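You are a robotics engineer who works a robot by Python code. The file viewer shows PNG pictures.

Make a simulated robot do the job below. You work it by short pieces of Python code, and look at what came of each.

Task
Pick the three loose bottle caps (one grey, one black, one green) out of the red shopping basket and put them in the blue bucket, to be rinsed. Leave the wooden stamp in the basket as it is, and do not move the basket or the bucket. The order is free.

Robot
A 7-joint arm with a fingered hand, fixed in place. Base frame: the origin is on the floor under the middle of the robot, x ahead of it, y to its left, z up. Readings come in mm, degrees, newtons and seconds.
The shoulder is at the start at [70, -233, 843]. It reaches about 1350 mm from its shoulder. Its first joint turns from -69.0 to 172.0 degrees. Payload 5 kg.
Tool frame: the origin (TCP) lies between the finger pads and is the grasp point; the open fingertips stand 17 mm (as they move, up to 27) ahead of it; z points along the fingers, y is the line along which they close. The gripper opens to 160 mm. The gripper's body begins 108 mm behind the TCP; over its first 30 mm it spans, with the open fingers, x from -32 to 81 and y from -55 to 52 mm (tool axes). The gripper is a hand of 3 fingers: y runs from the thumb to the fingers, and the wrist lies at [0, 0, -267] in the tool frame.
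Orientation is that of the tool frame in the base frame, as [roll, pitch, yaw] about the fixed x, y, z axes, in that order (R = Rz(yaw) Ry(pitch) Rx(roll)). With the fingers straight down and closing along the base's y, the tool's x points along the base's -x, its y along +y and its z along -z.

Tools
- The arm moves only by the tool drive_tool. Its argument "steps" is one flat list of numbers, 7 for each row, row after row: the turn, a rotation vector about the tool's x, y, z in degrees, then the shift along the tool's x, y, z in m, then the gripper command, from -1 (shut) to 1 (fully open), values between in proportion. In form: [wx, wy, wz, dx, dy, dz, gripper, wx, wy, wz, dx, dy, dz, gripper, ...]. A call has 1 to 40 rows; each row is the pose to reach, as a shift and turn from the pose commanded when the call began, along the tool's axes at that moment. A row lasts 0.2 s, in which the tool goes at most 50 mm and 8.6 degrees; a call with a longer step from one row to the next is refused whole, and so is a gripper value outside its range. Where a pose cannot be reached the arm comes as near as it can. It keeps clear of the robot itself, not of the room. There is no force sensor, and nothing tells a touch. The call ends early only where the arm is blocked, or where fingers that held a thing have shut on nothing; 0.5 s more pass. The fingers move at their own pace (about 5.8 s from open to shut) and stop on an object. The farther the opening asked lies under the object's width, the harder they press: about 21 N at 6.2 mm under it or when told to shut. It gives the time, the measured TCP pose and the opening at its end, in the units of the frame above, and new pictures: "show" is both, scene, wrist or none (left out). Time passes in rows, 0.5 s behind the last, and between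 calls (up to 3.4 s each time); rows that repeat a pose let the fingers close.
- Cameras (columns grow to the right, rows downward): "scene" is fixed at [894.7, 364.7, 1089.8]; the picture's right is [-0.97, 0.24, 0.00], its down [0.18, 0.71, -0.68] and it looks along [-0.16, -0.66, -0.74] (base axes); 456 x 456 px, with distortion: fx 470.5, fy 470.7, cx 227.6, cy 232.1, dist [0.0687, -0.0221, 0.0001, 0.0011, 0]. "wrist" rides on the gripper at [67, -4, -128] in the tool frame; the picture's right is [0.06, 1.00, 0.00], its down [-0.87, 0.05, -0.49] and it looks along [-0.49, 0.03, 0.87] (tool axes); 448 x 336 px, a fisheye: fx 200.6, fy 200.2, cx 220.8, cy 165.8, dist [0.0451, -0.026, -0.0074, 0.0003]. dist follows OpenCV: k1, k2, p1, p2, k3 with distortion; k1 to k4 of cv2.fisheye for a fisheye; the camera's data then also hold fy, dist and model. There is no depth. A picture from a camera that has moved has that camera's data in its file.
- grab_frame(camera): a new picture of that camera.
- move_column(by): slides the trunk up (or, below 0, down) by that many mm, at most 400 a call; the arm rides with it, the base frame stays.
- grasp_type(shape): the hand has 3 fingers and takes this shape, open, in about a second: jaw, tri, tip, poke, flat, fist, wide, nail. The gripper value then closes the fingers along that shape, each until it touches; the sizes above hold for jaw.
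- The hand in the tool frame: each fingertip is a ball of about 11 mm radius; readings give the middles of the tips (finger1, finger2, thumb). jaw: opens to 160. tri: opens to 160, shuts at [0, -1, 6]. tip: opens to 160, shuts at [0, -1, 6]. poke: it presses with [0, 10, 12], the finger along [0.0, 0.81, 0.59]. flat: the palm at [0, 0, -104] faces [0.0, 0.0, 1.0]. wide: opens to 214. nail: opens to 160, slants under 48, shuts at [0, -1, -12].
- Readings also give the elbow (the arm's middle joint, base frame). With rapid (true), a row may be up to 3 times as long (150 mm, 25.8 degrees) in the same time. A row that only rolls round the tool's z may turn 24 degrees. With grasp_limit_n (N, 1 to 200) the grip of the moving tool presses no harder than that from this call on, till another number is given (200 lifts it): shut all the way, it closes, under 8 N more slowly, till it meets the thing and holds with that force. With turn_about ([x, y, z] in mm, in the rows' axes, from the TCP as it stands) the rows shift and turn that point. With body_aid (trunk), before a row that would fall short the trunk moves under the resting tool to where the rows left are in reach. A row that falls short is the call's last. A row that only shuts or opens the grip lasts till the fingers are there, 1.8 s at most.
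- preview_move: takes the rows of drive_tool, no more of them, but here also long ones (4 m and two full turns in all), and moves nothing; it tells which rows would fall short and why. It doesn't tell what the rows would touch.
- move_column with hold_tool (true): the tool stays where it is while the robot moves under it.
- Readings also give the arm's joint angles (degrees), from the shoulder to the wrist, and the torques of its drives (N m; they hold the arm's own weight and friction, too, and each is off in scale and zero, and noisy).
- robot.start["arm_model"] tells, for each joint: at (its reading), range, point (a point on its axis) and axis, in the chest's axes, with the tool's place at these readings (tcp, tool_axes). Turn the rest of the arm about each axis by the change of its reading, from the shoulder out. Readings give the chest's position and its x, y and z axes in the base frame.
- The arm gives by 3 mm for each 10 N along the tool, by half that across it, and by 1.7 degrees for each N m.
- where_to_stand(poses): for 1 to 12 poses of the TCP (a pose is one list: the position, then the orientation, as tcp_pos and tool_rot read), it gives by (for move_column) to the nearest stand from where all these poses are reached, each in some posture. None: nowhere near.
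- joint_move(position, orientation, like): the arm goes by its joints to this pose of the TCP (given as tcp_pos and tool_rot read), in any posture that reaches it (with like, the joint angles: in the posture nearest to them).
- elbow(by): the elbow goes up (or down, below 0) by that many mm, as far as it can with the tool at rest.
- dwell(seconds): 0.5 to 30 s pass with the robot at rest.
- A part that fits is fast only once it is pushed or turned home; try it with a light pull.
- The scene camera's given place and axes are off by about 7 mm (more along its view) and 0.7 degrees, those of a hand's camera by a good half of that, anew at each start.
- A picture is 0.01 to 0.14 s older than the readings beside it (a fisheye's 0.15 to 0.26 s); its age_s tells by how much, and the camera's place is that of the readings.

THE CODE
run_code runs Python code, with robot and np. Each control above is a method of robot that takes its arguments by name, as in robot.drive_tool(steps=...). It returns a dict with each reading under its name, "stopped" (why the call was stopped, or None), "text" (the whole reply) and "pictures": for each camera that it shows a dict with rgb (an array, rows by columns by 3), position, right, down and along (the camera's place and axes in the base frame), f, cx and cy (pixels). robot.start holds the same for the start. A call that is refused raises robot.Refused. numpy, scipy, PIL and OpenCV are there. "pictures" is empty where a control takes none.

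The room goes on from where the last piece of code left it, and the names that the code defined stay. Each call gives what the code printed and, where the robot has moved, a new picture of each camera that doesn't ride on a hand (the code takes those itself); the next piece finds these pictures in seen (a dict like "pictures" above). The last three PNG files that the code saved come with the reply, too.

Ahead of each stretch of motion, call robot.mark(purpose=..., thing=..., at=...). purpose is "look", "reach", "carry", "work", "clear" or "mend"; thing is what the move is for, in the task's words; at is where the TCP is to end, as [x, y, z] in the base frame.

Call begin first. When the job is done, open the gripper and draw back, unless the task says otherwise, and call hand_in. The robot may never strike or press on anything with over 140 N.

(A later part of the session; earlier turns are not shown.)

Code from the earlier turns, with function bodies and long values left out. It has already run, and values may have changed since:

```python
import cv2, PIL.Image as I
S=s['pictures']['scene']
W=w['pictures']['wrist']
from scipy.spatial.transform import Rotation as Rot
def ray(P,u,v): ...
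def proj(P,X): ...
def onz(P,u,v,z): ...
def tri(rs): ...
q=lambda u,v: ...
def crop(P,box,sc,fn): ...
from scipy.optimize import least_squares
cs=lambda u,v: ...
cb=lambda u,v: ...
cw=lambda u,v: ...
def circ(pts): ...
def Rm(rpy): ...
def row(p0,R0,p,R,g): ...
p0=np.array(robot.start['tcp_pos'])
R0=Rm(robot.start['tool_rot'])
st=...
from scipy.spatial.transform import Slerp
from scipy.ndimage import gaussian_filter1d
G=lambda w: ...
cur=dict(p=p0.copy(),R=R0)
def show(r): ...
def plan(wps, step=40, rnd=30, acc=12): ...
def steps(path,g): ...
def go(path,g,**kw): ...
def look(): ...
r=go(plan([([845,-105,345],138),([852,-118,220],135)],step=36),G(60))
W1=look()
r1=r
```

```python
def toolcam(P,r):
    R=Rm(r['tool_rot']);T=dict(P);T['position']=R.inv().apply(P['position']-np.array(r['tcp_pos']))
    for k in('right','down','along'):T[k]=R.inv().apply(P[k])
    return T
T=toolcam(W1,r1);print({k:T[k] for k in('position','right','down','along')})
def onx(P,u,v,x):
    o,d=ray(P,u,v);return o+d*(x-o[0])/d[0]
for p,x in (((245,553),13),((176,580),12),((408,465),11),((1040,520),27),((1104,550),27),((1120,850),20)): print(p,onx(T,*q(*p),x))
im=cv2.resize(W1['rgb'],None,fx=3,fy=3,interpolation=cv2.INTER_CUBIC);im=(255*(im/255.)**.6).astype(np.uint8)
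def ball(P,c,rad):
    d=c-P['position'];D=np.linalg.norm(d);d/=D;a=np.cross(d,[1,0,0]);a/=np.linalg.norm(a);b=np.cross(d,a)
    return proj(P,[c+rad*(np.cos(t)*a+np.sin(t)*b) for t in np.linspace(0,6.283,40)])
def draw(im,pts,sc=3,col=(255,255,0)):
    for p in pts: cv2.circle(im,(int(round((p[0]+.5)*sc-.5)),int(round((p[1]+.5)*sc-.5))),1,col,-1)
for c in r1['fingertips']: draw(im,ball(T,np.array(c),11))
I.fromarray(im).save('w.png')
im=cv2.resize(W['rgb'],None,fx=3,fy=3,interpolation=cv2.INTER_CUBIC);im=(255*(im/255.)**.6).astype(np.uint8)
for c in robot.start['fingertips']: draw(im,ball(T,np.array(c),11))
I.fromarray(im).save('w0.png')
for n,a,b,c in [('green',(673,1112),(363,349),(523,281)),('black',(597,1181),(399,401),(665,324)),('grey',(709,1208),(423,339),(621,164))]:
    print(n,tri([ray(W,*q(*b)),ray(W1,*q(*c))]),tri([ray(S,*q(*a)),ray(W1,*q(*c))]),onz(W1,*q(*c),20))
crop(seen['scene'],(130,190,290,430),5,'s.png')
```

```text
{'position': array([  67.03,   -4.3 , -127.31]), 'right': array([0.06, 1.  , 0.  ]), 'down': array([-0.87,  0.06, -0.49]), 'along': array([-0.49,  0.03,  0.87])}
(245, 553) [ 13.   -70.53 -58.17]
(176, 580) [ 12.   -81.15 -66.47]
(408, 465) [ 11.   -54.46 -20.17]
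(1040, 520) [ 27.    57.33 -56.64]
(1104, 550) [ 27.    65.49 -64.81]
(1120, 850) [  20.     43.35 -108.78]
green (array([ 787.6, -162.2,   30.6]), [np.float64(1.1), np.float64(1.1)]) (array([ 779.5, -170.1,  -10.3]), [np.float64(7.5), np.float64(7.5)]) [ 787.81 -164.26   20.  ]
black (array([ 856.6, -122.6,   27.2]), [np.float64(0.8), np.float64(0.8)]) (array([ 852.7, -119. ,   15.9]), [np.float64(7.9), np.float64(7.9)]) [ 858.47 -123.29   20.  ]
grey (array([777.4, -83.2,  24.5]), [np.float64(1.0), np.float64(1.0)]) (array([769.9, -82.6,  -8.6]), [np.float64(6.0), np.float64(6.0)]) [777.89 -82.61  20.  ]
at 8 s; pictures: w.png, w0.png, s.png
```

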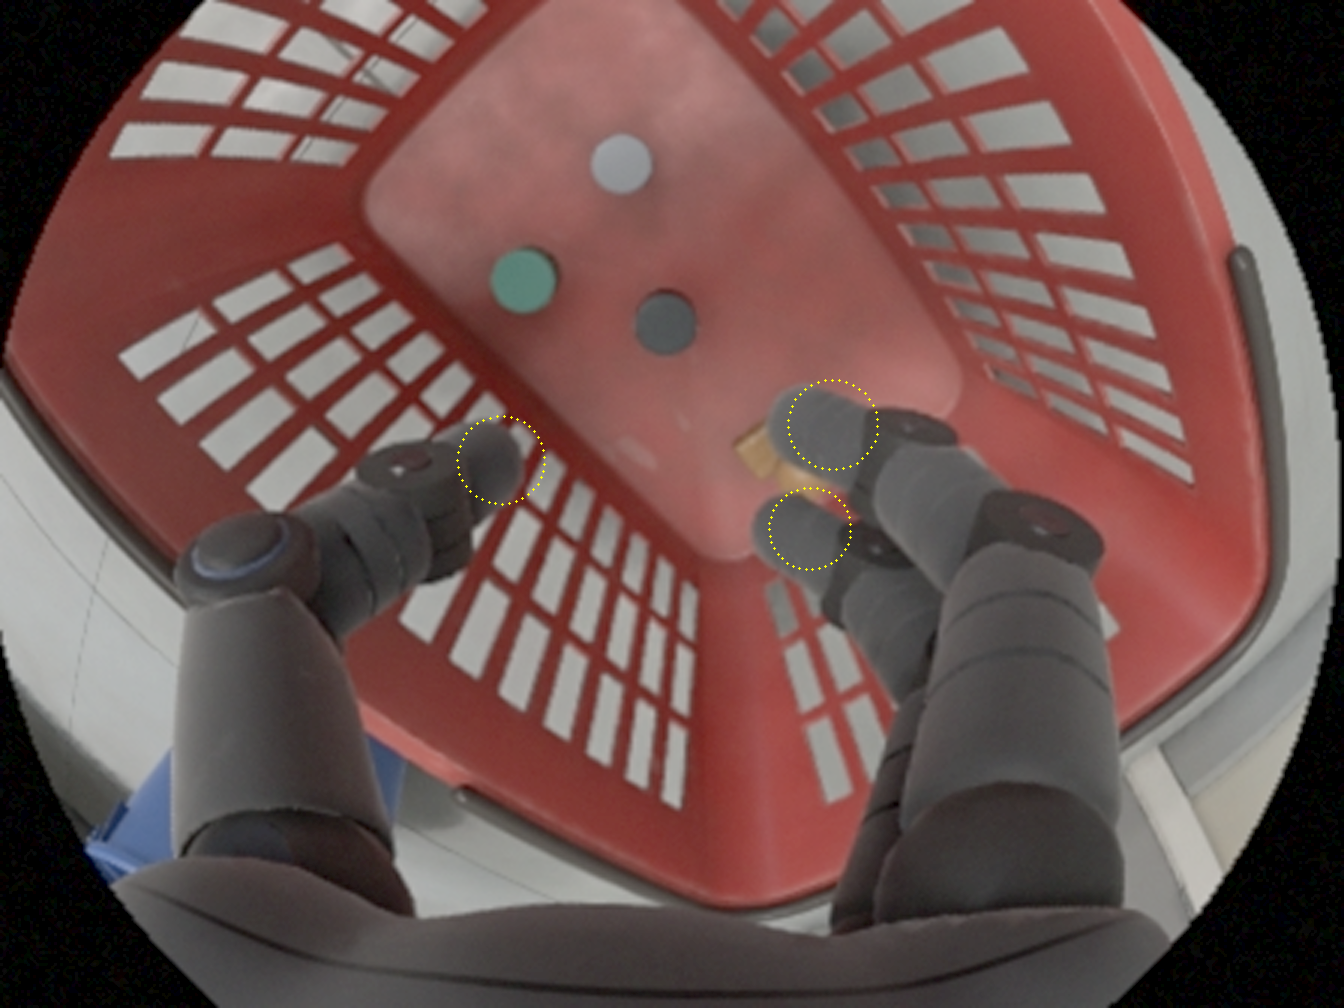

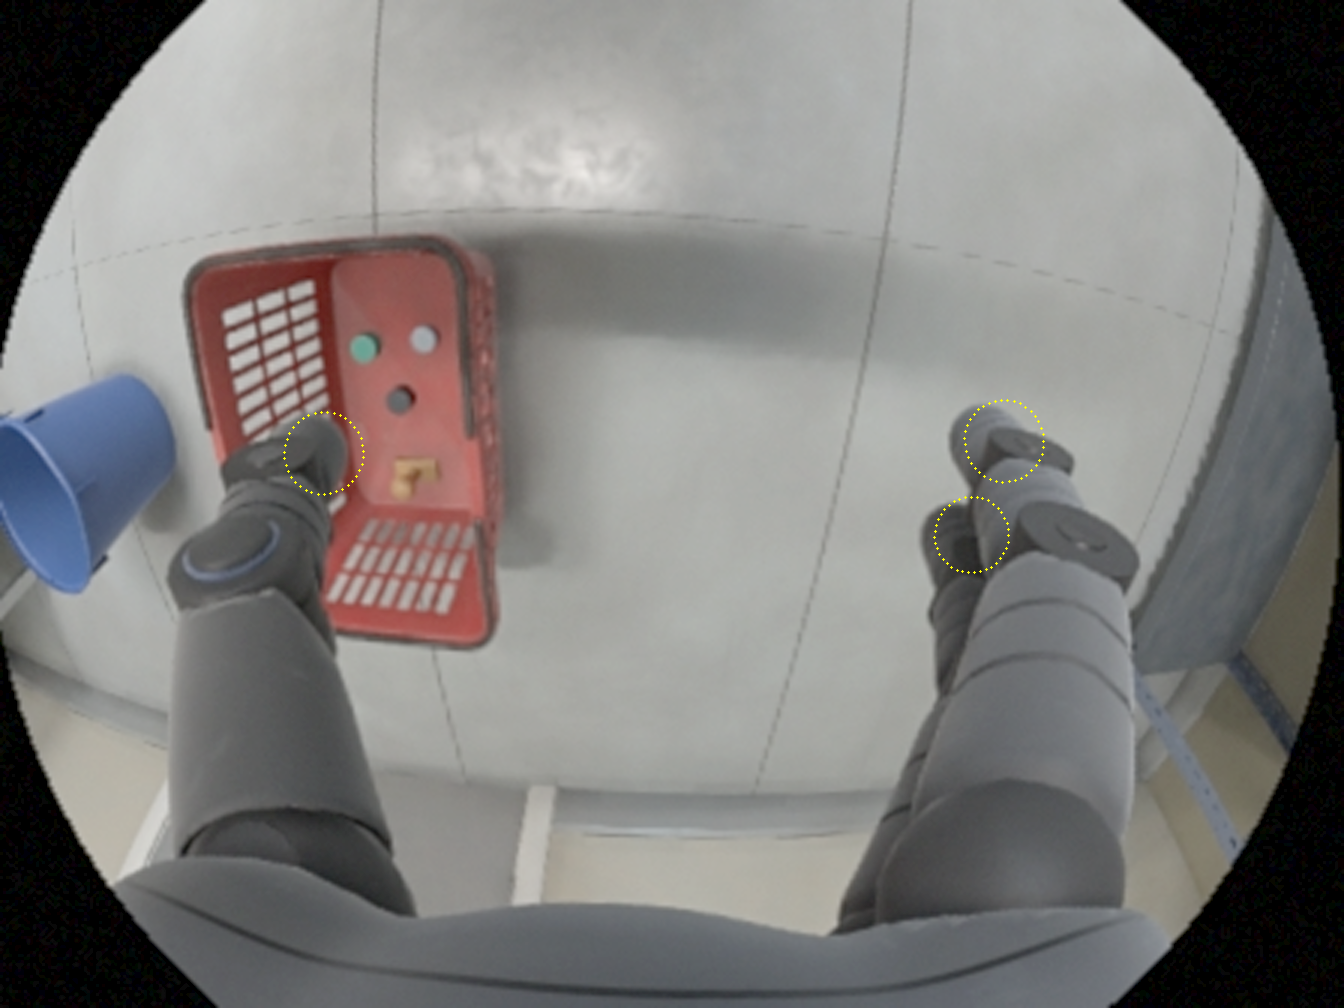

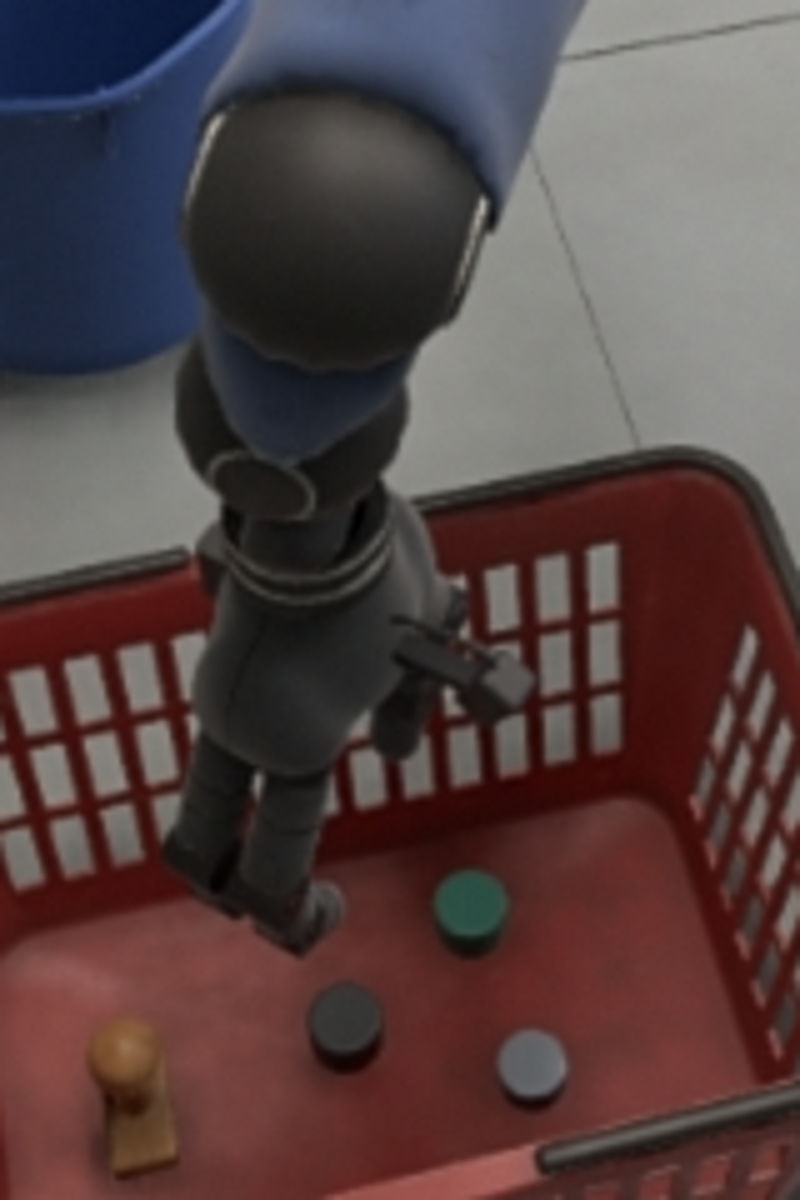

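```python
def adj(P,x):
    A=np.c_[P['right'],P['down'],P['along']];Q=dict(P);Q['position']=P['position']+A@x[:3]
    B=A@Rot.from_rotvec(x[3:6],degrees=True).as_matrix();Q['right'],Q['down'],Q['along']=B.T;return Q
cams={'S':S,'W0':W,'W1':W1,'T':T}
obs={'green':{'S':cs(866,604),'W0':cw(969,371),'W1':q(523,281)},
'black':{'S':cs(714,742),'W0':cw(1064,510),'W1':q(665,324)},
'grey':{'S':cs(938,797),'W0':cw(1129,346),'W1':q(621,164)},
'knob':{'S':cs(449,786),'W0':cw(1072,744)},
'h1':{'S':cs(517,188),'W1':q(462,794)},'h2':{'S':cs(757,139),'W0':cw(556,580)},
'h3':{'S':cs(664,985),'W0':cw(1275,835),'W1':q(1240,258)},'h4':{'S':cs(958,909),'W0':cw(1256,600)},
'a':{'S':cs(1040,171),'W0':cw(592,268),'W1':q(119,356)},'b':{'S':cs(1046,421),'W0':cw(834,187),'W1':q(337,243)},
'c':{'S':cs(127,508),'W0':cw(872,1040),'W1':q(828,803)},'d':{'S':cs(1200,270),'W1':q(110,157)}}
known=[('T',r1['fingertips'][i],q(*p)) for i,p in enumerate([(812,429),(792,534),(481,464)])]+[('T',robot.start['fingertips'][i],q(*p)) for i,p in enumerate([(989,445),(957,541),(307,455)])]
def BA():
    global xs,xw,PT
    names=list(obs);X0=[tri([ray(cams[c],*uv) for c,uv in obs[n].items()])[0] for n in names]
    def f(x):
        C={c:adj(P,x[:6] if c[0]=='S' else x[6:12]) for c,P in cams.items()}
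        e=[x[:3]/[5,5,8],x[3:6]/.5,x[6:9]/3,x[9:12]/.3]
        for i,n in enumerate(names):
            for c,uv in obs[n].items(): e.append((proj(C[c],x[12+3*i:15+3*i])[0]-uv)/(.3 if n in('green','black','grey') else .7))
        for c,X,uv in known: e.append((proj(C[c],X)[0]-uv)/.7)
        return np.concatenate(e)
    r=least_squares(f,np.r_[np.zeros(12),np.ravel(X0)]);sd=np.sqrt(np.diag(np.linalg.inv(r.jac.T@r.jac)))
    xs,xw=r.x[:6],r.x[6:12];print(xs,xw,r.cost,np.abs(r.fun).max())
    PT={n:r.x[12+3*i:15+3*i] for i,n in enumerate(names)}
    for i,n in enumerate(names):print(n,PT[n],sd[12+3*i:15+3*i])
BA()
Wc=adj(W1,xw)
for p in [(364,200),(420,290),(560,445),(690,548),(450,100),(700,30),(850,205),(962,380)]: print(onz(Wc,*q(*p),5))
```

```text
[ 0.4  -4.68 -1.84  0.07 -0.73  0.25] [ 4.67 -1.69  0.67 -0.23  0.15 -0.33] 9.69680031843512 1.5571962099019443
green [ 791.43 -158.61   28.01] [0.61 1.1  3.69]
black [ 860.9  -119.     24.34] [0.84 0.76 3.14]
grey [781.18 -79.44  20.19] [0.69 0.58 2.71]
knob [ 960.84 -107.82   68.46] [2.13 3.46 7.28]
h1 [ 897.5  -247.16  232.82] [1.57 2.85 2.22]
h2 [ 807.83 -246.31  234.27] [1.57 4.3  5.41]
h3 [894.89  43.65 234.07] [1.03 1.11 1.29]
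h4 [806.31  43.56 235.65] [1.4  1.98 4.67]
a [ 699.8  -237.15  189.31] [1.46 2.5  2.68]
b [ 700.24 -215.67   36.1 ] [1.7  2.96 5.85]
c [1049.22 -177.89  193.37] [2.27 1.53 2.13]
d [ 655.26 -179.58  192.  ] [2.63 2.32 3.33]
[ 686.84 -198.33    5.  ]
[ 750.33 -213.52    5.  ]
[ 879.  -221.9    5. ]
[ 992.79 -210.21    5.  ]
[ 685.7  -121.74    5.  ]
[750.19   1.47   5.  ]
[876.85   3.47   5.  ]
[1009.94    2.61    5.  ]
at 8 s; pictures: none, as the robot has not moved
```

```python
robot.mark(purpose='reach',thing='black bottle cap',at=[861,-119,23])
r2=go(plan([([861,-119,62],140)],step=30,acc=10),G(54))
W2=look()
Wc=adj(W2,xw)
print({n:proj(Wc,PT[n])[0]*3+1 for n in PT})
```

```text
{'stopped': None, 'time': 10.0, 'tcp_pos': [860.5, -118.6, 64.6], 'tool_rot': [-179.7, 0.1, 140.0], 'gripper_width': 53.1, 'fingertips': [[14.8, 38.3, 7.0], [-14.7, 37.9, 6.7], [0.9, -39.2, 5.5]], 'joint angles': [92.7, 19.4, -123.7, 78.7, -58.4, 8.2, 100.9], 'joint torques': [56.1, -3.23, 17.19, -7.23, 0.23, -0.28, -0.25], 'elbow': [610.6, -391.2, 645.6], 'chest position': [3.3, -3.1, 639.0]}
{'green': array([395.76, 327.6 ]), 'black': array([648.29, 422.94]), 'grey': array([590.29, 117.74]), 'knob': array([863.39, 700.98]), 'h1': array([ 316.22, 1177.37]), 'h2': array([ 27.88, 993.45]), 'h3': array([-92.93, 380.4 ]), 'h4': array([133.57, 716.08]), 'a': array([-143.9 ,  523.27]), 'b': array([123.99, 253.38]), 'c': array([ 826.1 , 1128.34]), 'd': array([1419.59,  727.75])}
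at 10 s; pictures: scene, w.png
```

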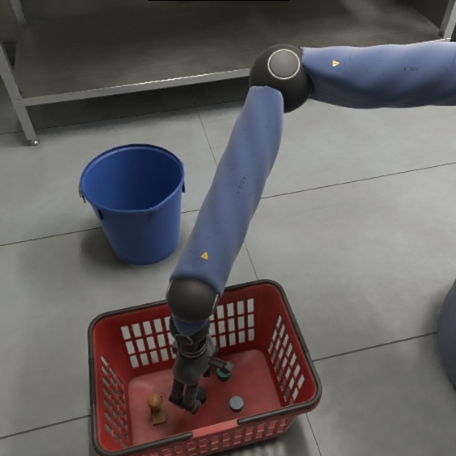

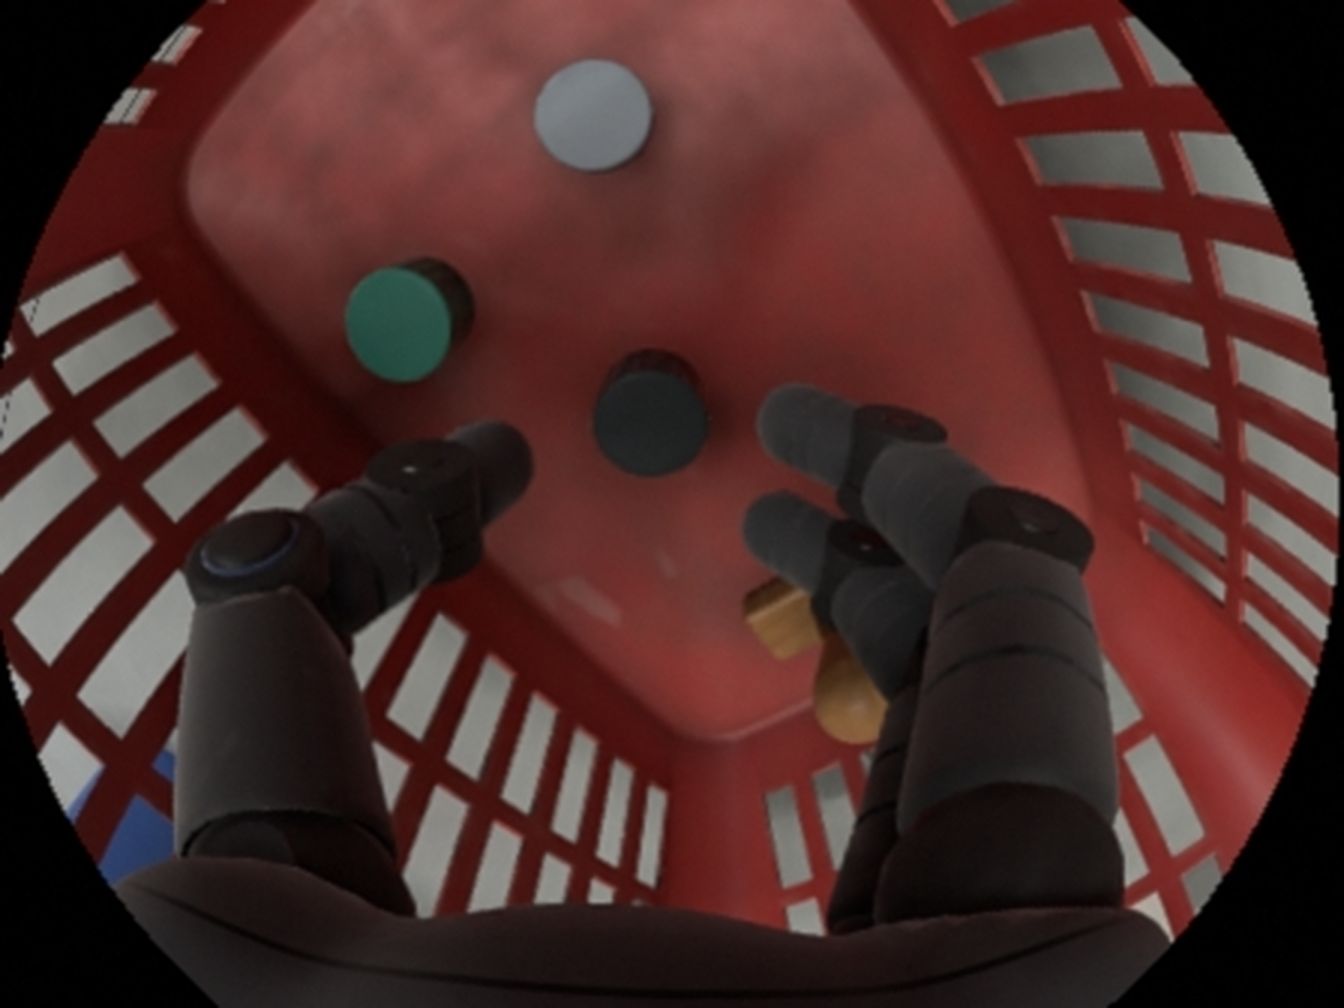

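```python
cams['W2']=W2
obs['green']['W2']=q(398,324.5);obs['black']['W2']=q(650.5,423.5);obs['grey']['W2']=q(593,114.5);obs['knob']['W2']=q(855,703);obs['b']['W2']=q(124,252)
BA()
Wc=adj(W2,xw)
for n,pts,b in (('green',[(345,318),(392,267),(451,330),(404,382)],[(425,257),(460,275),(474,310)]),('black',[(594,424),(650,370),(707,424),(650,477)],[(650,348),(620,360),(684,360)]),('grey',[(535,115),(593,59),(652,115),(593,170)],[])):
    c=circ([onz(Wc,*q(*p),PT[n][2]) for p in pts])[0];print(n,c)
    for z in (0,3,6,9,12): print('  ',z,[round(np.linalg.norm(onz(Wc,*q(*p),z)[:2]-c[:2]),1) for p in b])
print(W2['position'],toolcam(W2,r2)['position'])
print(robot.grab_frame(camera='scene')['text'])
```

```text
[ 0.12 -5.35 -2.82  0.04 -0.7   0.27] [ 4.37 -1.47  0.56 -0.15  0.23 -0.37] 14.727667457583166 1.529124498197234
green [ 790.99 -158.86   25.69] [0.42 0.94 2.05]
black [ 860.87 -118.36   25.23] [0.69 0.59 2.02]
grey [780.83 -78.59  20.9 ] [0.46 0.36 1.8 ]
knob [ 961.48 -110.28   66.83] [1.76 0.86 1.75]
h1 [ 897.42 -246.94  232.85] [1.56 2.82 2.19]
h2 [ 807.64 -246.03  234.25] [1.56 4.26 5.24]
h3 [894.83  43.98 234.05] [0.96 0.99 1.25]
h4 [806.15  43.67 234.98] [1.36 1.95 4.57]
a [ 699.72 -237.33  189.19] [1.45 2.47 2.67]
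b [ 700.01 -215.48   36.17] [1.26 1.74 2.4 ]
c [1049.21 -177.67  193.19] [2.16 1.49 2.01]
d [ 654.79 -180.07  191.61] [2.62 2.27 3.32]
green [ 790.87 -159.46   17.48]
   0 [np.float64(16.9), np.float64(16.2), np.float64(16.5)]
   3 [np.float64(17.4), np.float64(17.3), np.float64(17.4)]
   6 [np.float64(17.9), np.float64(18.4), np.float64(18.4)]
   9 [np.float64(18.5), np.float64(19.4), np.float64(19.4)]
   12 [np.float64(19.1), np.float64(20.5), np.float64(20.3)]
black [ 861.58 -118.78   17.09]
   0 [np.float64(17.0), np.float64(16.6), np.float64(16.6)]
   3 [np.float64(17.8), np.float64(17.2), np.float64(17.3)]
   6 [np.float64(18.6), np.float64(17.8), np.float64(17.9)]
   9 [np.float64(19.4), np.float64(18.4), np.float64(18.6)]
   12 [np.float64(20.3), np.float64(19.0), np.float64(19.3)]
grey [780.67 -78.33  15.58]
   0 []
   3 []
   6 []
   9 []
   12 []
[806.2 -78.5 192.1] [  67.15   -4.85 -127.59]
taken
at 10 s; pictures: none, as the robot has not moved
```

```python
robot.mark(purpose='reach',thing='black bottle cap',at=[860.5,-120,22])
pa=plan([([860.5,-120,22],140)],step=16,acc=7)
r3=go(pa+[pa[-1]],[G(52)]*len(pa)+[-1],grasp_limit_n=10)
W3=look()
```

```text
{'stopped': None, 'time': 13.0, 'tcp_pos': [860.5, -119.6, 23.1], 'tool_rot': [-179.8, 0.1, 140.0], 'gripper_width': 26.1, 'fingertips': [[15.2, 23.7, 6.3], [-15.0, 23.4, 6.0], [-0.9, -24.0, 4.4]], 'joint angles': [89.5, 18.7, -123.9, 76.0, -56.9, 6.9, 99.6], 'joint torques': [56.32, -3.81, 16.61, -7.46, 0.13, -0.22, -0.28], 'elbow': [612.3, -384.1, 614.4], 'chest position': [3.4, -3.1, 639.0]}
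at 13 s; pictures: scene, w.png
```

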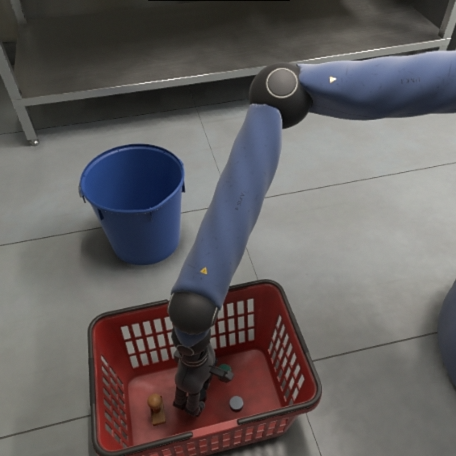

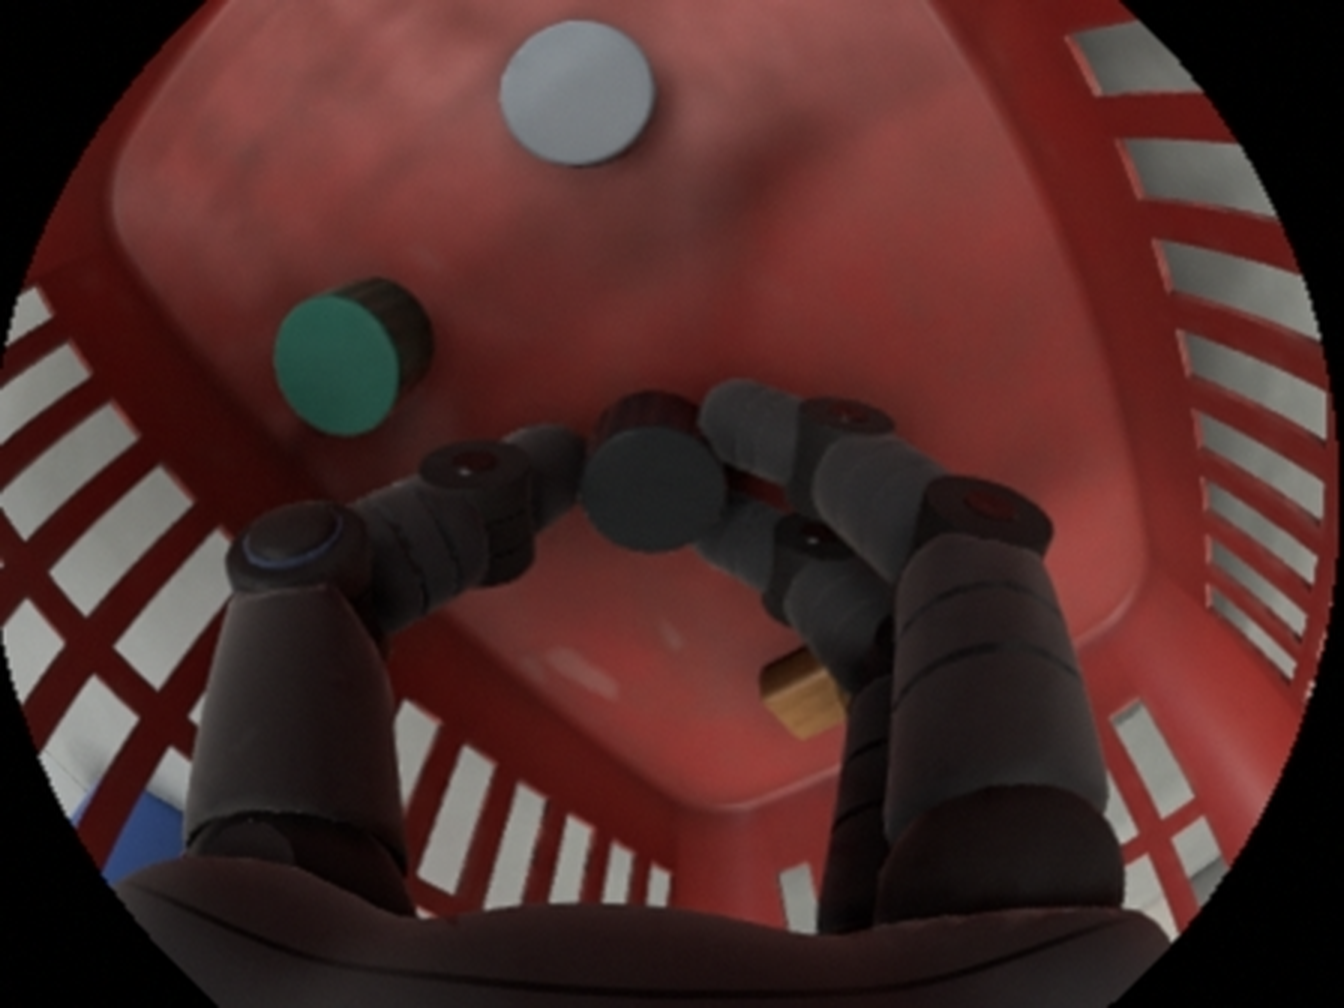

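```python
cams['W3']=W3;obs['green']['W3']=q(336.5,365);obs['grey']['W3']=q(577,92.5)
BA()
Sc=adj(S,xs);W0c=adj(W,xw)
print('bottom',circ([onz(Sc,*cb(*p),0) for p in [(385,975),(470,1025),(580,1042),(700,1022),(800,965),(865,885)]]))
print('bottom w',circ([onz(W0c,*cw(*p),0) for p in [(325,436),(380,460),(430,520),(465,600),(467,670)]]))
for z in (240,250,260):
    print(z,circ([onz(Sc,*cb(*p),z) for p in [(105,400),(140,290),(250,180),(390,120),(560,100),(760,145),(880,240),(900,340),(850,440),(150,510),(240,575)]]))
print(tri([ray(Sc,*cb(648,592)),ray(W0c,*cw(195,765))]))
for e,y in (([925,-668],140),([955,-690],140),([965,-668],170),([925,-710],90)):
    pa=[(np.array(p,float),Rm([180,0,yy])) for p,yy in (([861,-120,320],140),([*e,320],y),([*e,30],y))]
    print(e,robot.preview_move(steps=steps(pa,-1))['text'])
```

```text
[ 0.   -5.95 -4.75  0.01 -0.68  0.29] [ 4.09 -1.28  0.51 -0.07  0.31 -0.37] 31.52679594797913 2.767037552423138
green [ 790.53 -160.18   21.76] [0.38 0.77 1.41]
black [ 861.   -118.42   24.37] [0.67 0.58 1.98]
grey [780.7  -77.86  19.99] [0.45 0.32 1.63]
knob [ 961.75 -110.26   66.47] [1.75 0.85 1.75]
h1 [ 897.49 -247.06  232.57] [1.56 2.82 2.2 ]
h2 [ 807.52 -246.43  233.21] [1.56 4.27 5.26]
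h3 [895.04  44.45 233.84] [0.95 0.99 1.25]
h4 [806.08  43.85 233.83] [1.35 1.95 4.58]
a [ 699.51 -237.59  188.71] [1.46 2.47 2.67]
b [ 699.96 -215.4    36.06] [1.26 1.74 2.4 ]
c [1049.62 -177.71  192.66] [2.15 1.49 2.01]
d [ 654.34 -180.42  191.09] [2.62 2.27 3.33]
bottom (array([ 923.34, -659.31,  105.23]), np.float64(0.48975954288195567))
bottom w (array([ 924.58, -655.37,  103.64]), np.float64(1.6762723848972598))
240 (array([ 924.78, -674.83,  135.79]), np.float64(2.3757878749462122))
250 (array([ 924.43, -662.72,  134.21]), np.float64(2.348076304438422))
260 (array([ 924.07, -650.61,  132.62]), np.float64(2.3203647340230305))
(array([ 893.4, -520.2,  255.3]), [np.float64(1.2), np.float64(1.2)])
[925, -668] every row is in reach
fingertips at the last pose, as now bent (base frame): [[929.0, -641.0, 26.0], [952.0, -661.0, 26.0], [910.0, -687.0, 28.0]]
[955, -690] every row is in reach
fingertips at the last pose, as now bent (base frame): [[959.0, -663.0, 26.0], [982.0, -683.0, 26.0], [940.0, -709.0, 28.0]]
[965, -668] every row is in reach
fingertips at the last pose, as now bent (base frame): [[955.0, -643.0, 26.0], [984.0, -648.0, 26.0], [961.0, -692.0, 28.0]]
[925, -710] every row is in reach
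fingertips at the last pose, as now bent (base frame): [[948.0, -696.0, 26.0], [948.0, -726.0, 26.0], [901.0, -711.0, 28.0]]
at 13 s; pictures: scene
```

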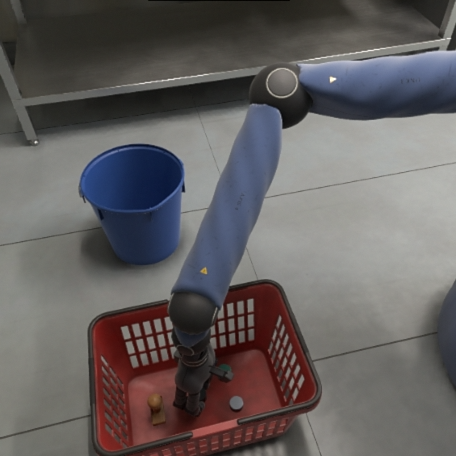

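```python
from scipy.optimize import differential_evolution
H=np.array([(0,-68,85,15),(15,55,85,14),(-15,55,85,14),(70,-4,155,18),(0,40,150,30),(0,-40,150,30)])
TIP=np.array([(0,-32),(0,-45),(15,31),(-15,31),(15,23),(-15,23),(15,40),(-15,40)])
def ax(y):y=np.radians(y);return np.array([[np.cos(y),np.sin(y)],[np.sin(y),-np.cos(y)]])
def cl(x,pr=False):
    x=x.reshape(3,3);w=[];c=[]
    for i in range(3):
        A=ax(x[i,2]);w.append((100+H[:,2]*27/254-np.linalg.norm(x[i,:2]+H[:,:2]@A,axis=1)-H[:,3]).min())
        for j in range(i):
            c+=[np.linalg.norm(x[i,:2]-x[j,:2])-35,np.linalg.norm(x[i,:2]+TIP@A-x[j,:2],axis=1).min()-28]
    if pr:print(x,np.array(w),np.array(c))
    return -min(min(w),min(c)+12)-.01*sum(w)
o=differential_evolution(cl,[(-60,60),(-60,60),(130,160),(-60,60),(-60,60),(90,140),(-60,60),(-60,60),(120,180)],seed=0,maxiter=300,tol=1e-4)
cl(o.x,True);spots=o.x.reshape(3,3);BC=np.array([924,-658.])
e=BC+spots[0,:2];y=spots[0,2]
pa=plan([([861,-120,325],140),([*e,335],y),([*e,255],y)],step=44,rnd=32,acc=10)
print(len(pa),np.array([p for p,_ in pa]).round())
```

```text
[[ -8.22   5.68 159.82]
 [  1.38 -34.99  90.  ]
 [ 35.83   1.83 180.  ]] [18.79 18.79 18.79] [ 6.79 13.5   9.22  6.8  15.43  6.79]
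26 [[ 861. -120.   29.]
 [ 861. -120.   45.]
 [ 861. -120.   71.]
 [ 861. -120.  106.]
 [ 861. -120.  148.]
 [ 861. -120.  190.]
 [ 861. -120.  232.]
 [ 861. -121.  274.]
 [ 862. -129.  308.]
 [ 865. -156.  323.]
 [ 869. -195.  326.]
 [ 873. -237.  327.]
 [ 877. -279.  328.]
 [ 882. -321.  329.]
 [ 886. -363.  330.]
 [ 890. -405.  330.]
 [ 895. -446.  331.]
 [ 899. -488.  332.]
 [ 903. -530.  333.]
 [ 908. -572.  333.]
 [ 912. -612.  332.]
 [ 915. -641.  320.]
 [ 916. -650.  296.]
 [ 916. -652.  274.]
 [ 916. -652.  260.]
 [ 916. -652.  255.]]
at 13 s; pictures: none, as the robot has not moved
```

```python
robot.mark(purpose='carry',thing='black bottle cap',at=[float(e[0]),float(e[1]),28])
r4=go(pa,-1)
W4=look()
```

```text
{'stopped': None, 'time': 18.6, 'tcp_pos': [915.8, -651.4, 255.5], 'tool_rot': [-179.6, 0.2, 159.7], 'gripper_width': 26.1, 'fingertips': [[15.2, 23.7, 6.3], [-15.0, 23.4, 6.0], [-0.9, -24.0, 4.4]], 'joint angles': [104.9, 42.8, -131.8, 54.4, -69.5, 26.1, 32.9], 'joint torques': [51.5, -11.69, 13.9, -12.02, 0.2, -0.28, -0.28], 'elbow': [492.6, -592.1, 728.7], 'chest position': [2.7, -3.5, 643.9]}
at 19 s; pictures: scene, w.png
```

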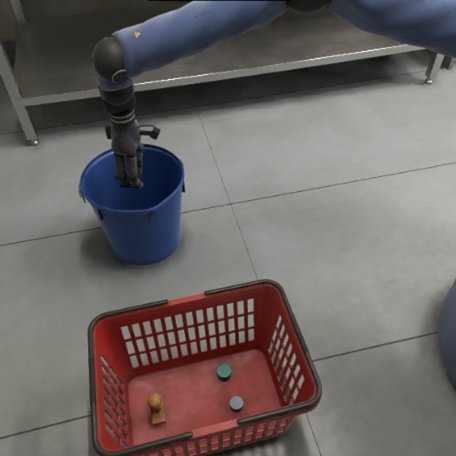

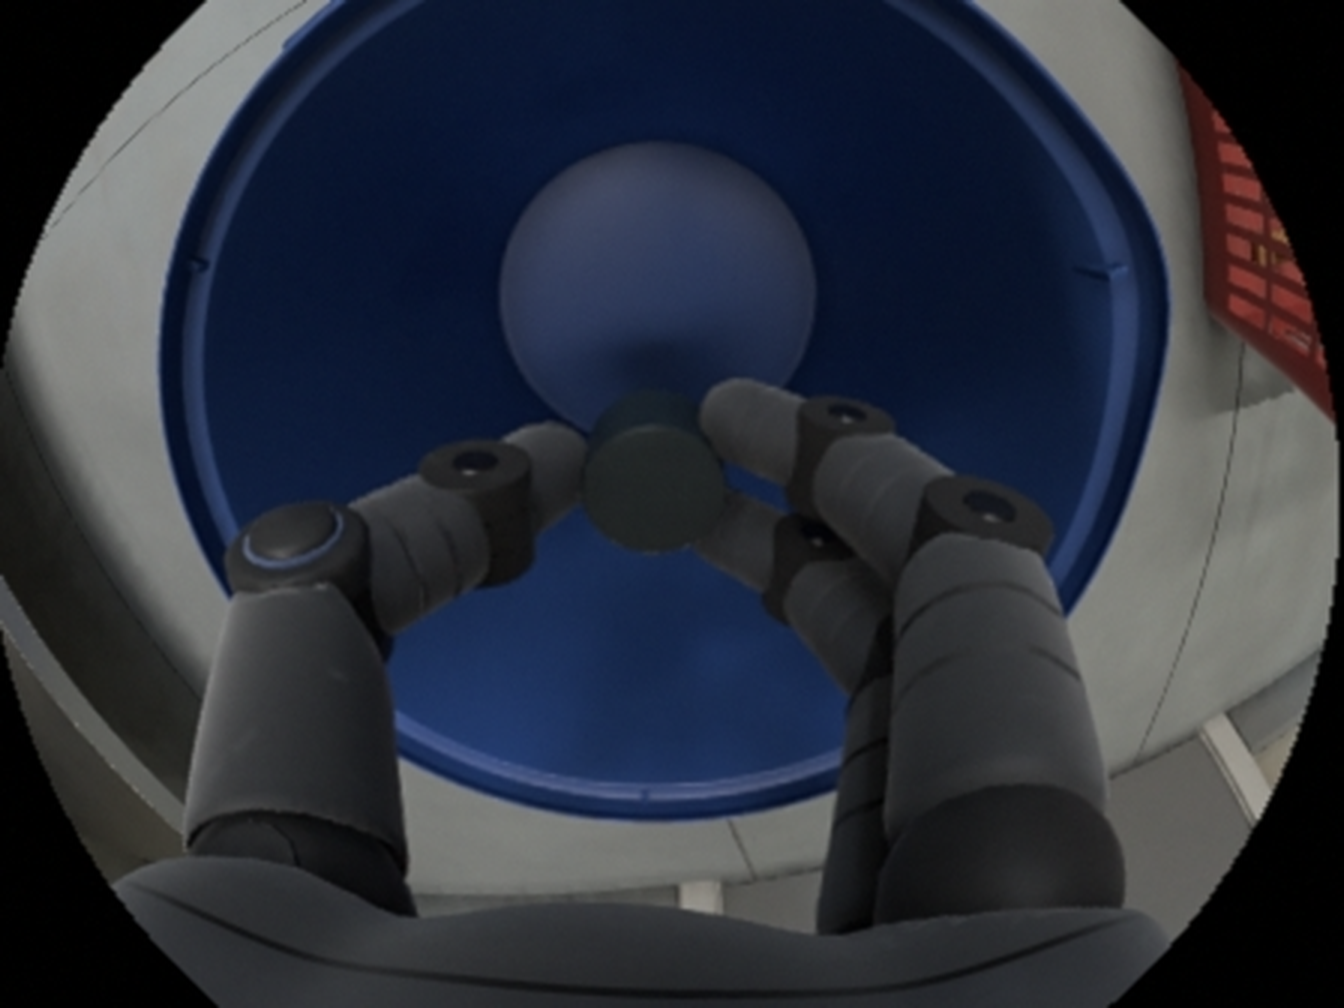

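```python
Wc=adj(W4,xw)
for z in (0,5,15,25): print(z,circ([onz(Wc,*q(*p),z) for p in [(499,295),(535,198),(655,141),(770,188),(817,295),(795,375),(540,402)]]))
for z in (215,225,235,245): print(z,circ([onz(Wc,*q(*p),z) for p in [(204,350),(240,205),(330,75),(420,0),(900,10),(1030,135),(1090,480),(780,760),(645,782),(500,760),(400,710),(230,500)]]))
for z in (250,255,260): print(z,circ([onz(Wc,*q(*p),z) for p in [(162,370),(200,180),(330,3),(970,3),(1060,90),(1130,500),(1070,612),(830,793),(645,820),(410,755),(225,595)]]))
crop(seen['scene'],(70,20,220,270),5,'s.png')
```

```text
0 (array([ 923.69, -654.08,  103.46]), np.float64(0.721730062267909))
5 (array([ 922.74, -653.73,  102.11]), np.float64(0.7123422997343027))
15 (array([ 920.86, -653.03,   99.42]), np.float64(0.6935667745298559))
25 (array([ 918.97, -652.33,   96.73]), np.float64(0.6747912495768134))
215 (array([ 938.27, -658.96,  163.34]), np.float64(4.855756306074966))
225 (array([ 933.14, -657.09,  153.7 ]), np.float64(4.569110873754795))
235 (array([ 928.  , -655.21,  144.06]), np.float64(4.282465442891464))
245 (array([ 922.86, -653.34,  134.42]), np.float64(3.9958200136383937))
250 (array([ 928.23, -654.46,  151.24]), np.float64(2.619687676731786))
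255 (array([ 925.36, -653.45,  145.62]), np.float64(2.522228621774076))
260 (array([ 922.5 , -652.43,  139.99]), np.float64(2.4247695658640396))
at 19 s; pictures: s.png
```

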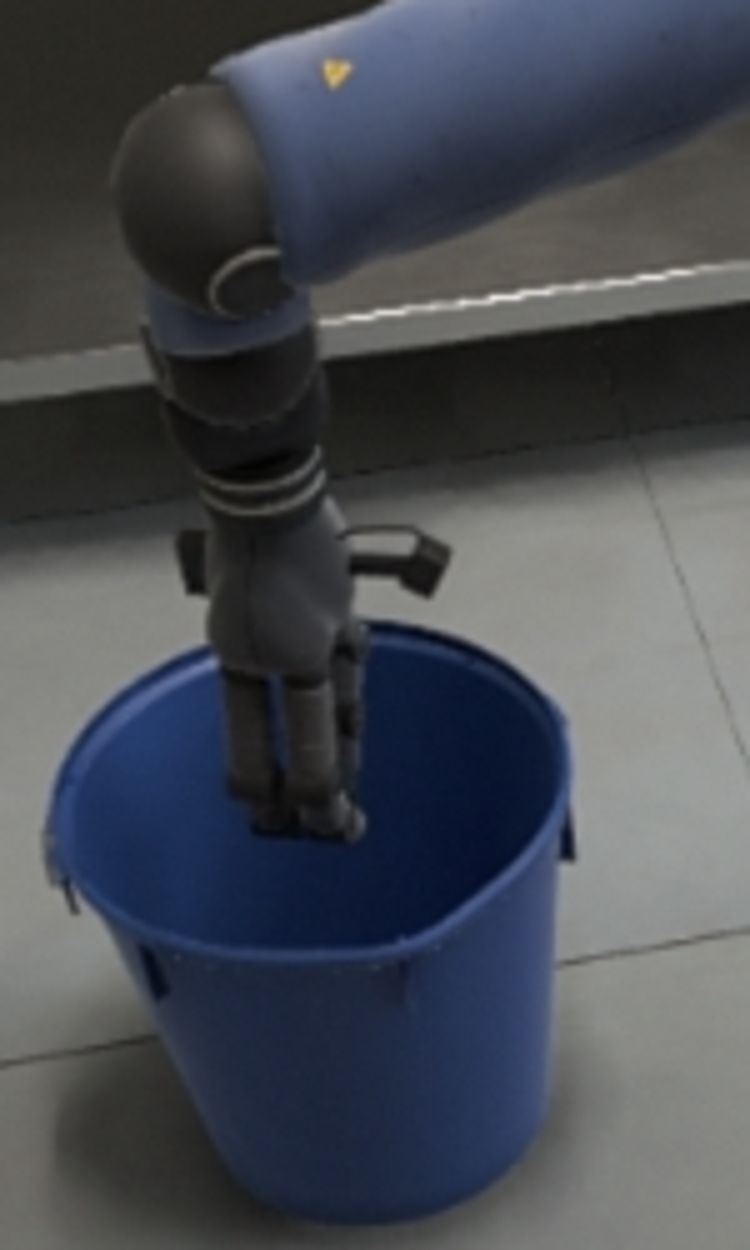

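```python
BC=np.array([923,-654.]);e=BC+spots[0,:2]
robot.mark(purpose='carry',thing='black bottle cap',at=[float(e[0]),float(e[1]),26])
pa=plan([([*e,26],160)],step=36,acc=8)
r5=go(pa,-1);W5=look()
I.open('w.png').save('w0.png')
```

```text
{'stopped': None, 'time': 21.8, 'tcp_pos': [914.1, -648.7, 27.2], 'tool_rot': [179.9, 0.1, 159.8], 'gripper_width': 26.3, 'fingertips': [[15.1, 21.6, 5.5], [-15.1, 21.9, 6.6], [-0.3, -24.9, 4.6]], 'joint angles': [83.4, 38.7, -123.0, 41.0, -59.4, 23.0, 30.7], 'joint torques': [52.4, -0.19, 10.57, -11.82, 0.11, -0.1, -0.32], 'elbow': [525.1, -557.6, 571.8], 'chest position': [2.7, -3.4, 643.8]}
at 22 s; pictures: scene, w.png, w0.png
```

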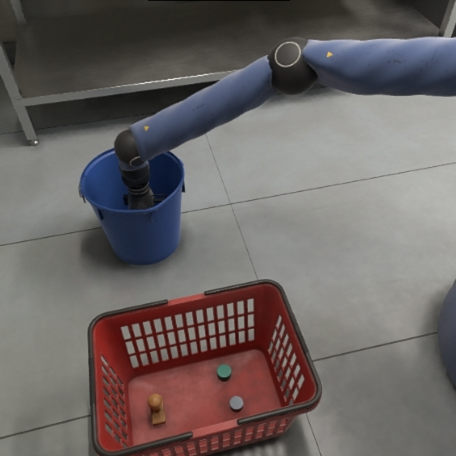

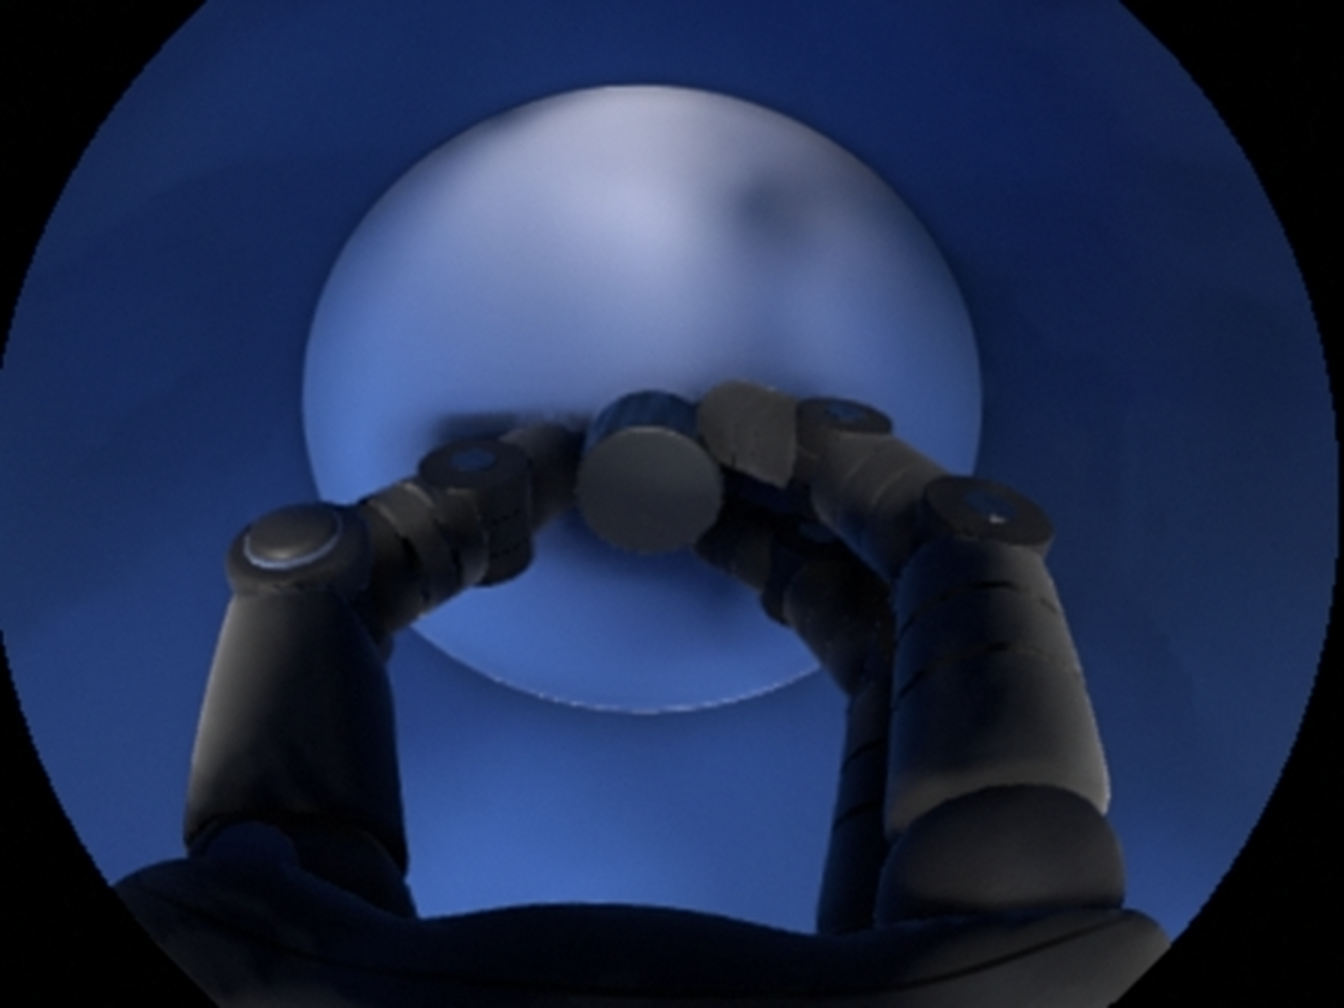

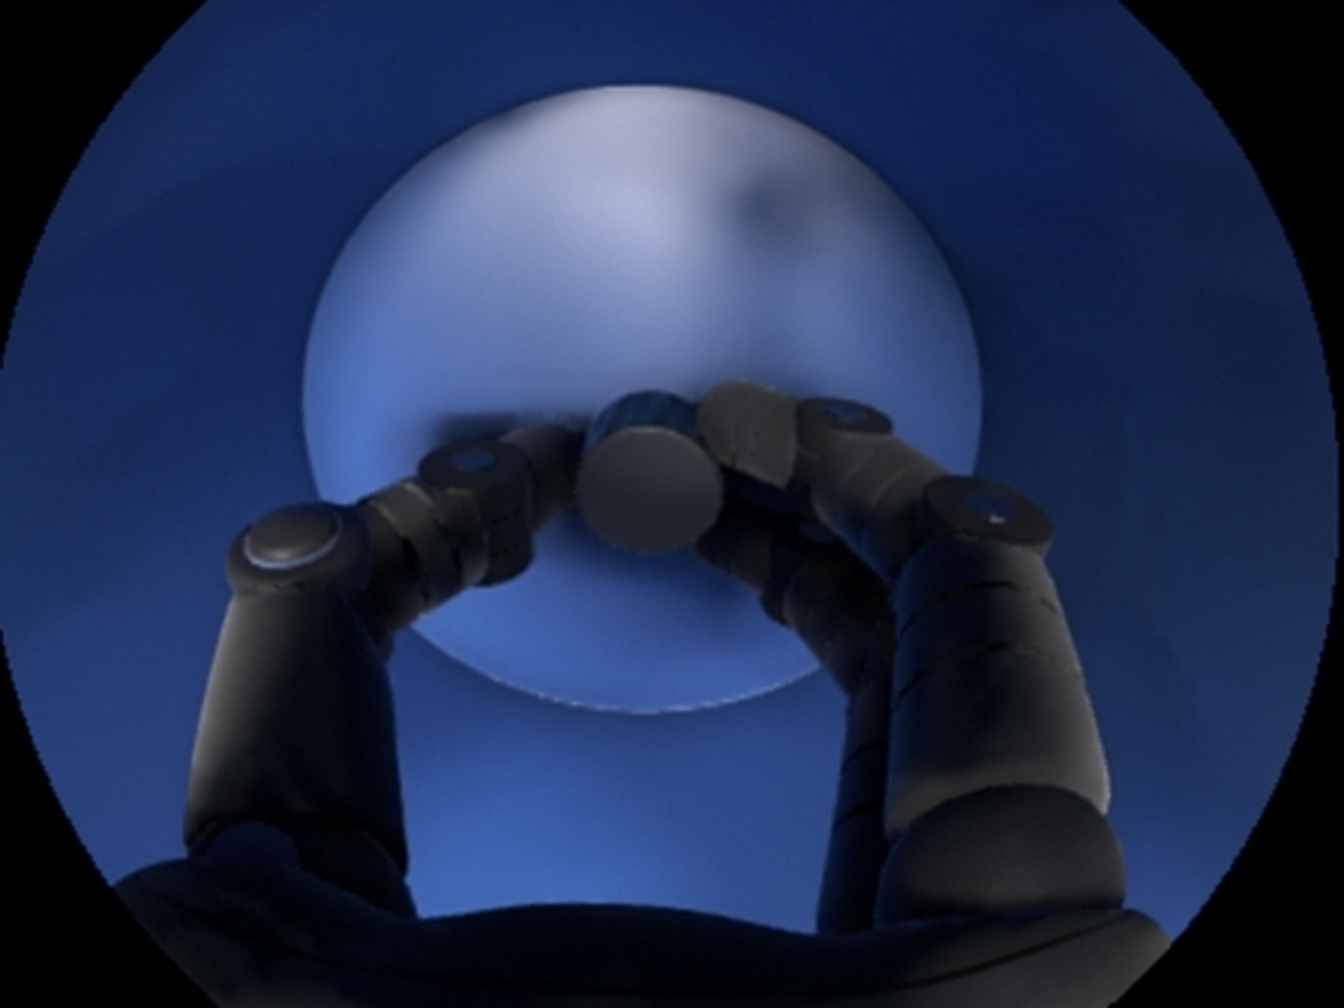

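```python
Wc=adj(W5,xw)
for z in (0,4,8): print(z,circ([onz(Wc,*q(*p),z) for p in [(302,400),(345,240),(480,122),(640,84),(820,133),(945,260),(983,400),(815,668),(645,714),(500,683)]]))
robot.mark(purpose='clear',thing='black bottle cap',at=[915,-648,300])
pa=plan([([915,-648,300],160)],step=44,acc=10)
r6=go([(cur['p'],cur['R'])]+pa,[G(40)]*3+[G(52)]*(len(pa)-2))
W6=look();I.open('w.png').save('w0.png')
assert not r6['stopped']
robot.mark(purpose='reach',thing='green bottle cap',at=[790,-160,21])
pa=plan([([900,-585,330],152),([792,-152,330],92),([790,-158,62],90)],step=44,rnd=32,acc=10)
print(np.array([p for p,_ in pa]).round())
pv=robot.preview_move(steps=steps(pa,G(52)))['text'];print(pv);assert 'every row' in pv
r7=go(pa,G(52));W7=look()
```

```text
0 (array([ 923.69, -655.21,  105.34]), np.float64(1.2197363998148205))
4 (array([ 921.78, -654.45,  102.63]), np.float64(1.1883654487862145))
8 (array([ 919.87, -653.69,   99.92]), np.float64(1.1569944974785784))
{'stopped': None, 'time': 25.4, 'tcp_pos': [915.0, -648.1, 302.6], 'tool_rot': [179.8, 0.1, 159.8], 'gripper_width': 50.4, 'fingertips': [[14.8, 35.5, 6.5], [-14.8, 35.4, 7.5], [-0.2, -38.3, 4.2]], 'joint angles': [105.3, 44.2, -124.0, 53.5, -77.2, 22.2, 28.8], 'joint torques': [50.03, -12.53, 14.33, -11.07, 0.05, -0.14, -0.32], 'elbow': [486.4, -604.6, 740.2], 'chest position': [2.6, -3.5, 643.7]}
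[[ 914. -642.  303.]
 [ 910. -628.  309.]
 [ 905. -605.  318.]
 [ 897. -573.  327.]
 [ 887. -533.  330.]
 [ 877. -492.  330.]
 [ 867. -452.  330.]
 [ 857. -411.  330.]
 [ 847. -371.  330.]
 [ 836. -330.  330.]
 [ 826. -290.  330.]
 [ 816. -249.  330.]
 [ 806. -209.  330.]
 [ 797. -174.  324.]
 [ 793. -156.  301.]
 [ 792. -154.  263.]
 [ 791. -154.  221.]
 [ 791. -155.  180.]
 [ 791. -156.  138.]
 [ 790. -157.  105.]
 [ 790. -158.   81.]
 [ 790. -158.   67.]
 [ 790. -158.   62.]]
every row is in reach
fingertips at the last pose, as now bent (base frame): [[826.0, -143.0, 56.0], [826.0, -173.0, 56.0], [752.0, -158.0, 58.0]]
{'stopped': None, 'time': 30.4, 'tcp_pos': [789.8, -158.3, 64.8], 'tool_rot': [-180.0, 0.0, 89.9], 'gripper_width': 50.6, 'fingertips': [[14.8, 35.5, 6.5], [-14.8, 35.4, 7.5], [-0.2, -38.3, 4.2]], 'joint angles': [90.8, 28.2, -118.7, 90.8, -61.8, -0.1, 152.6], 'joint torques': [52.2, -3.61, 18.22, -5.13, 0.29, -0.3, -0.28], 'elbow': [579.9, -466.4, 630.4], 'chest position': [3.8, -2.2, 641.8]}
at 30 s; pictures: scene, w0.png, w.png
```

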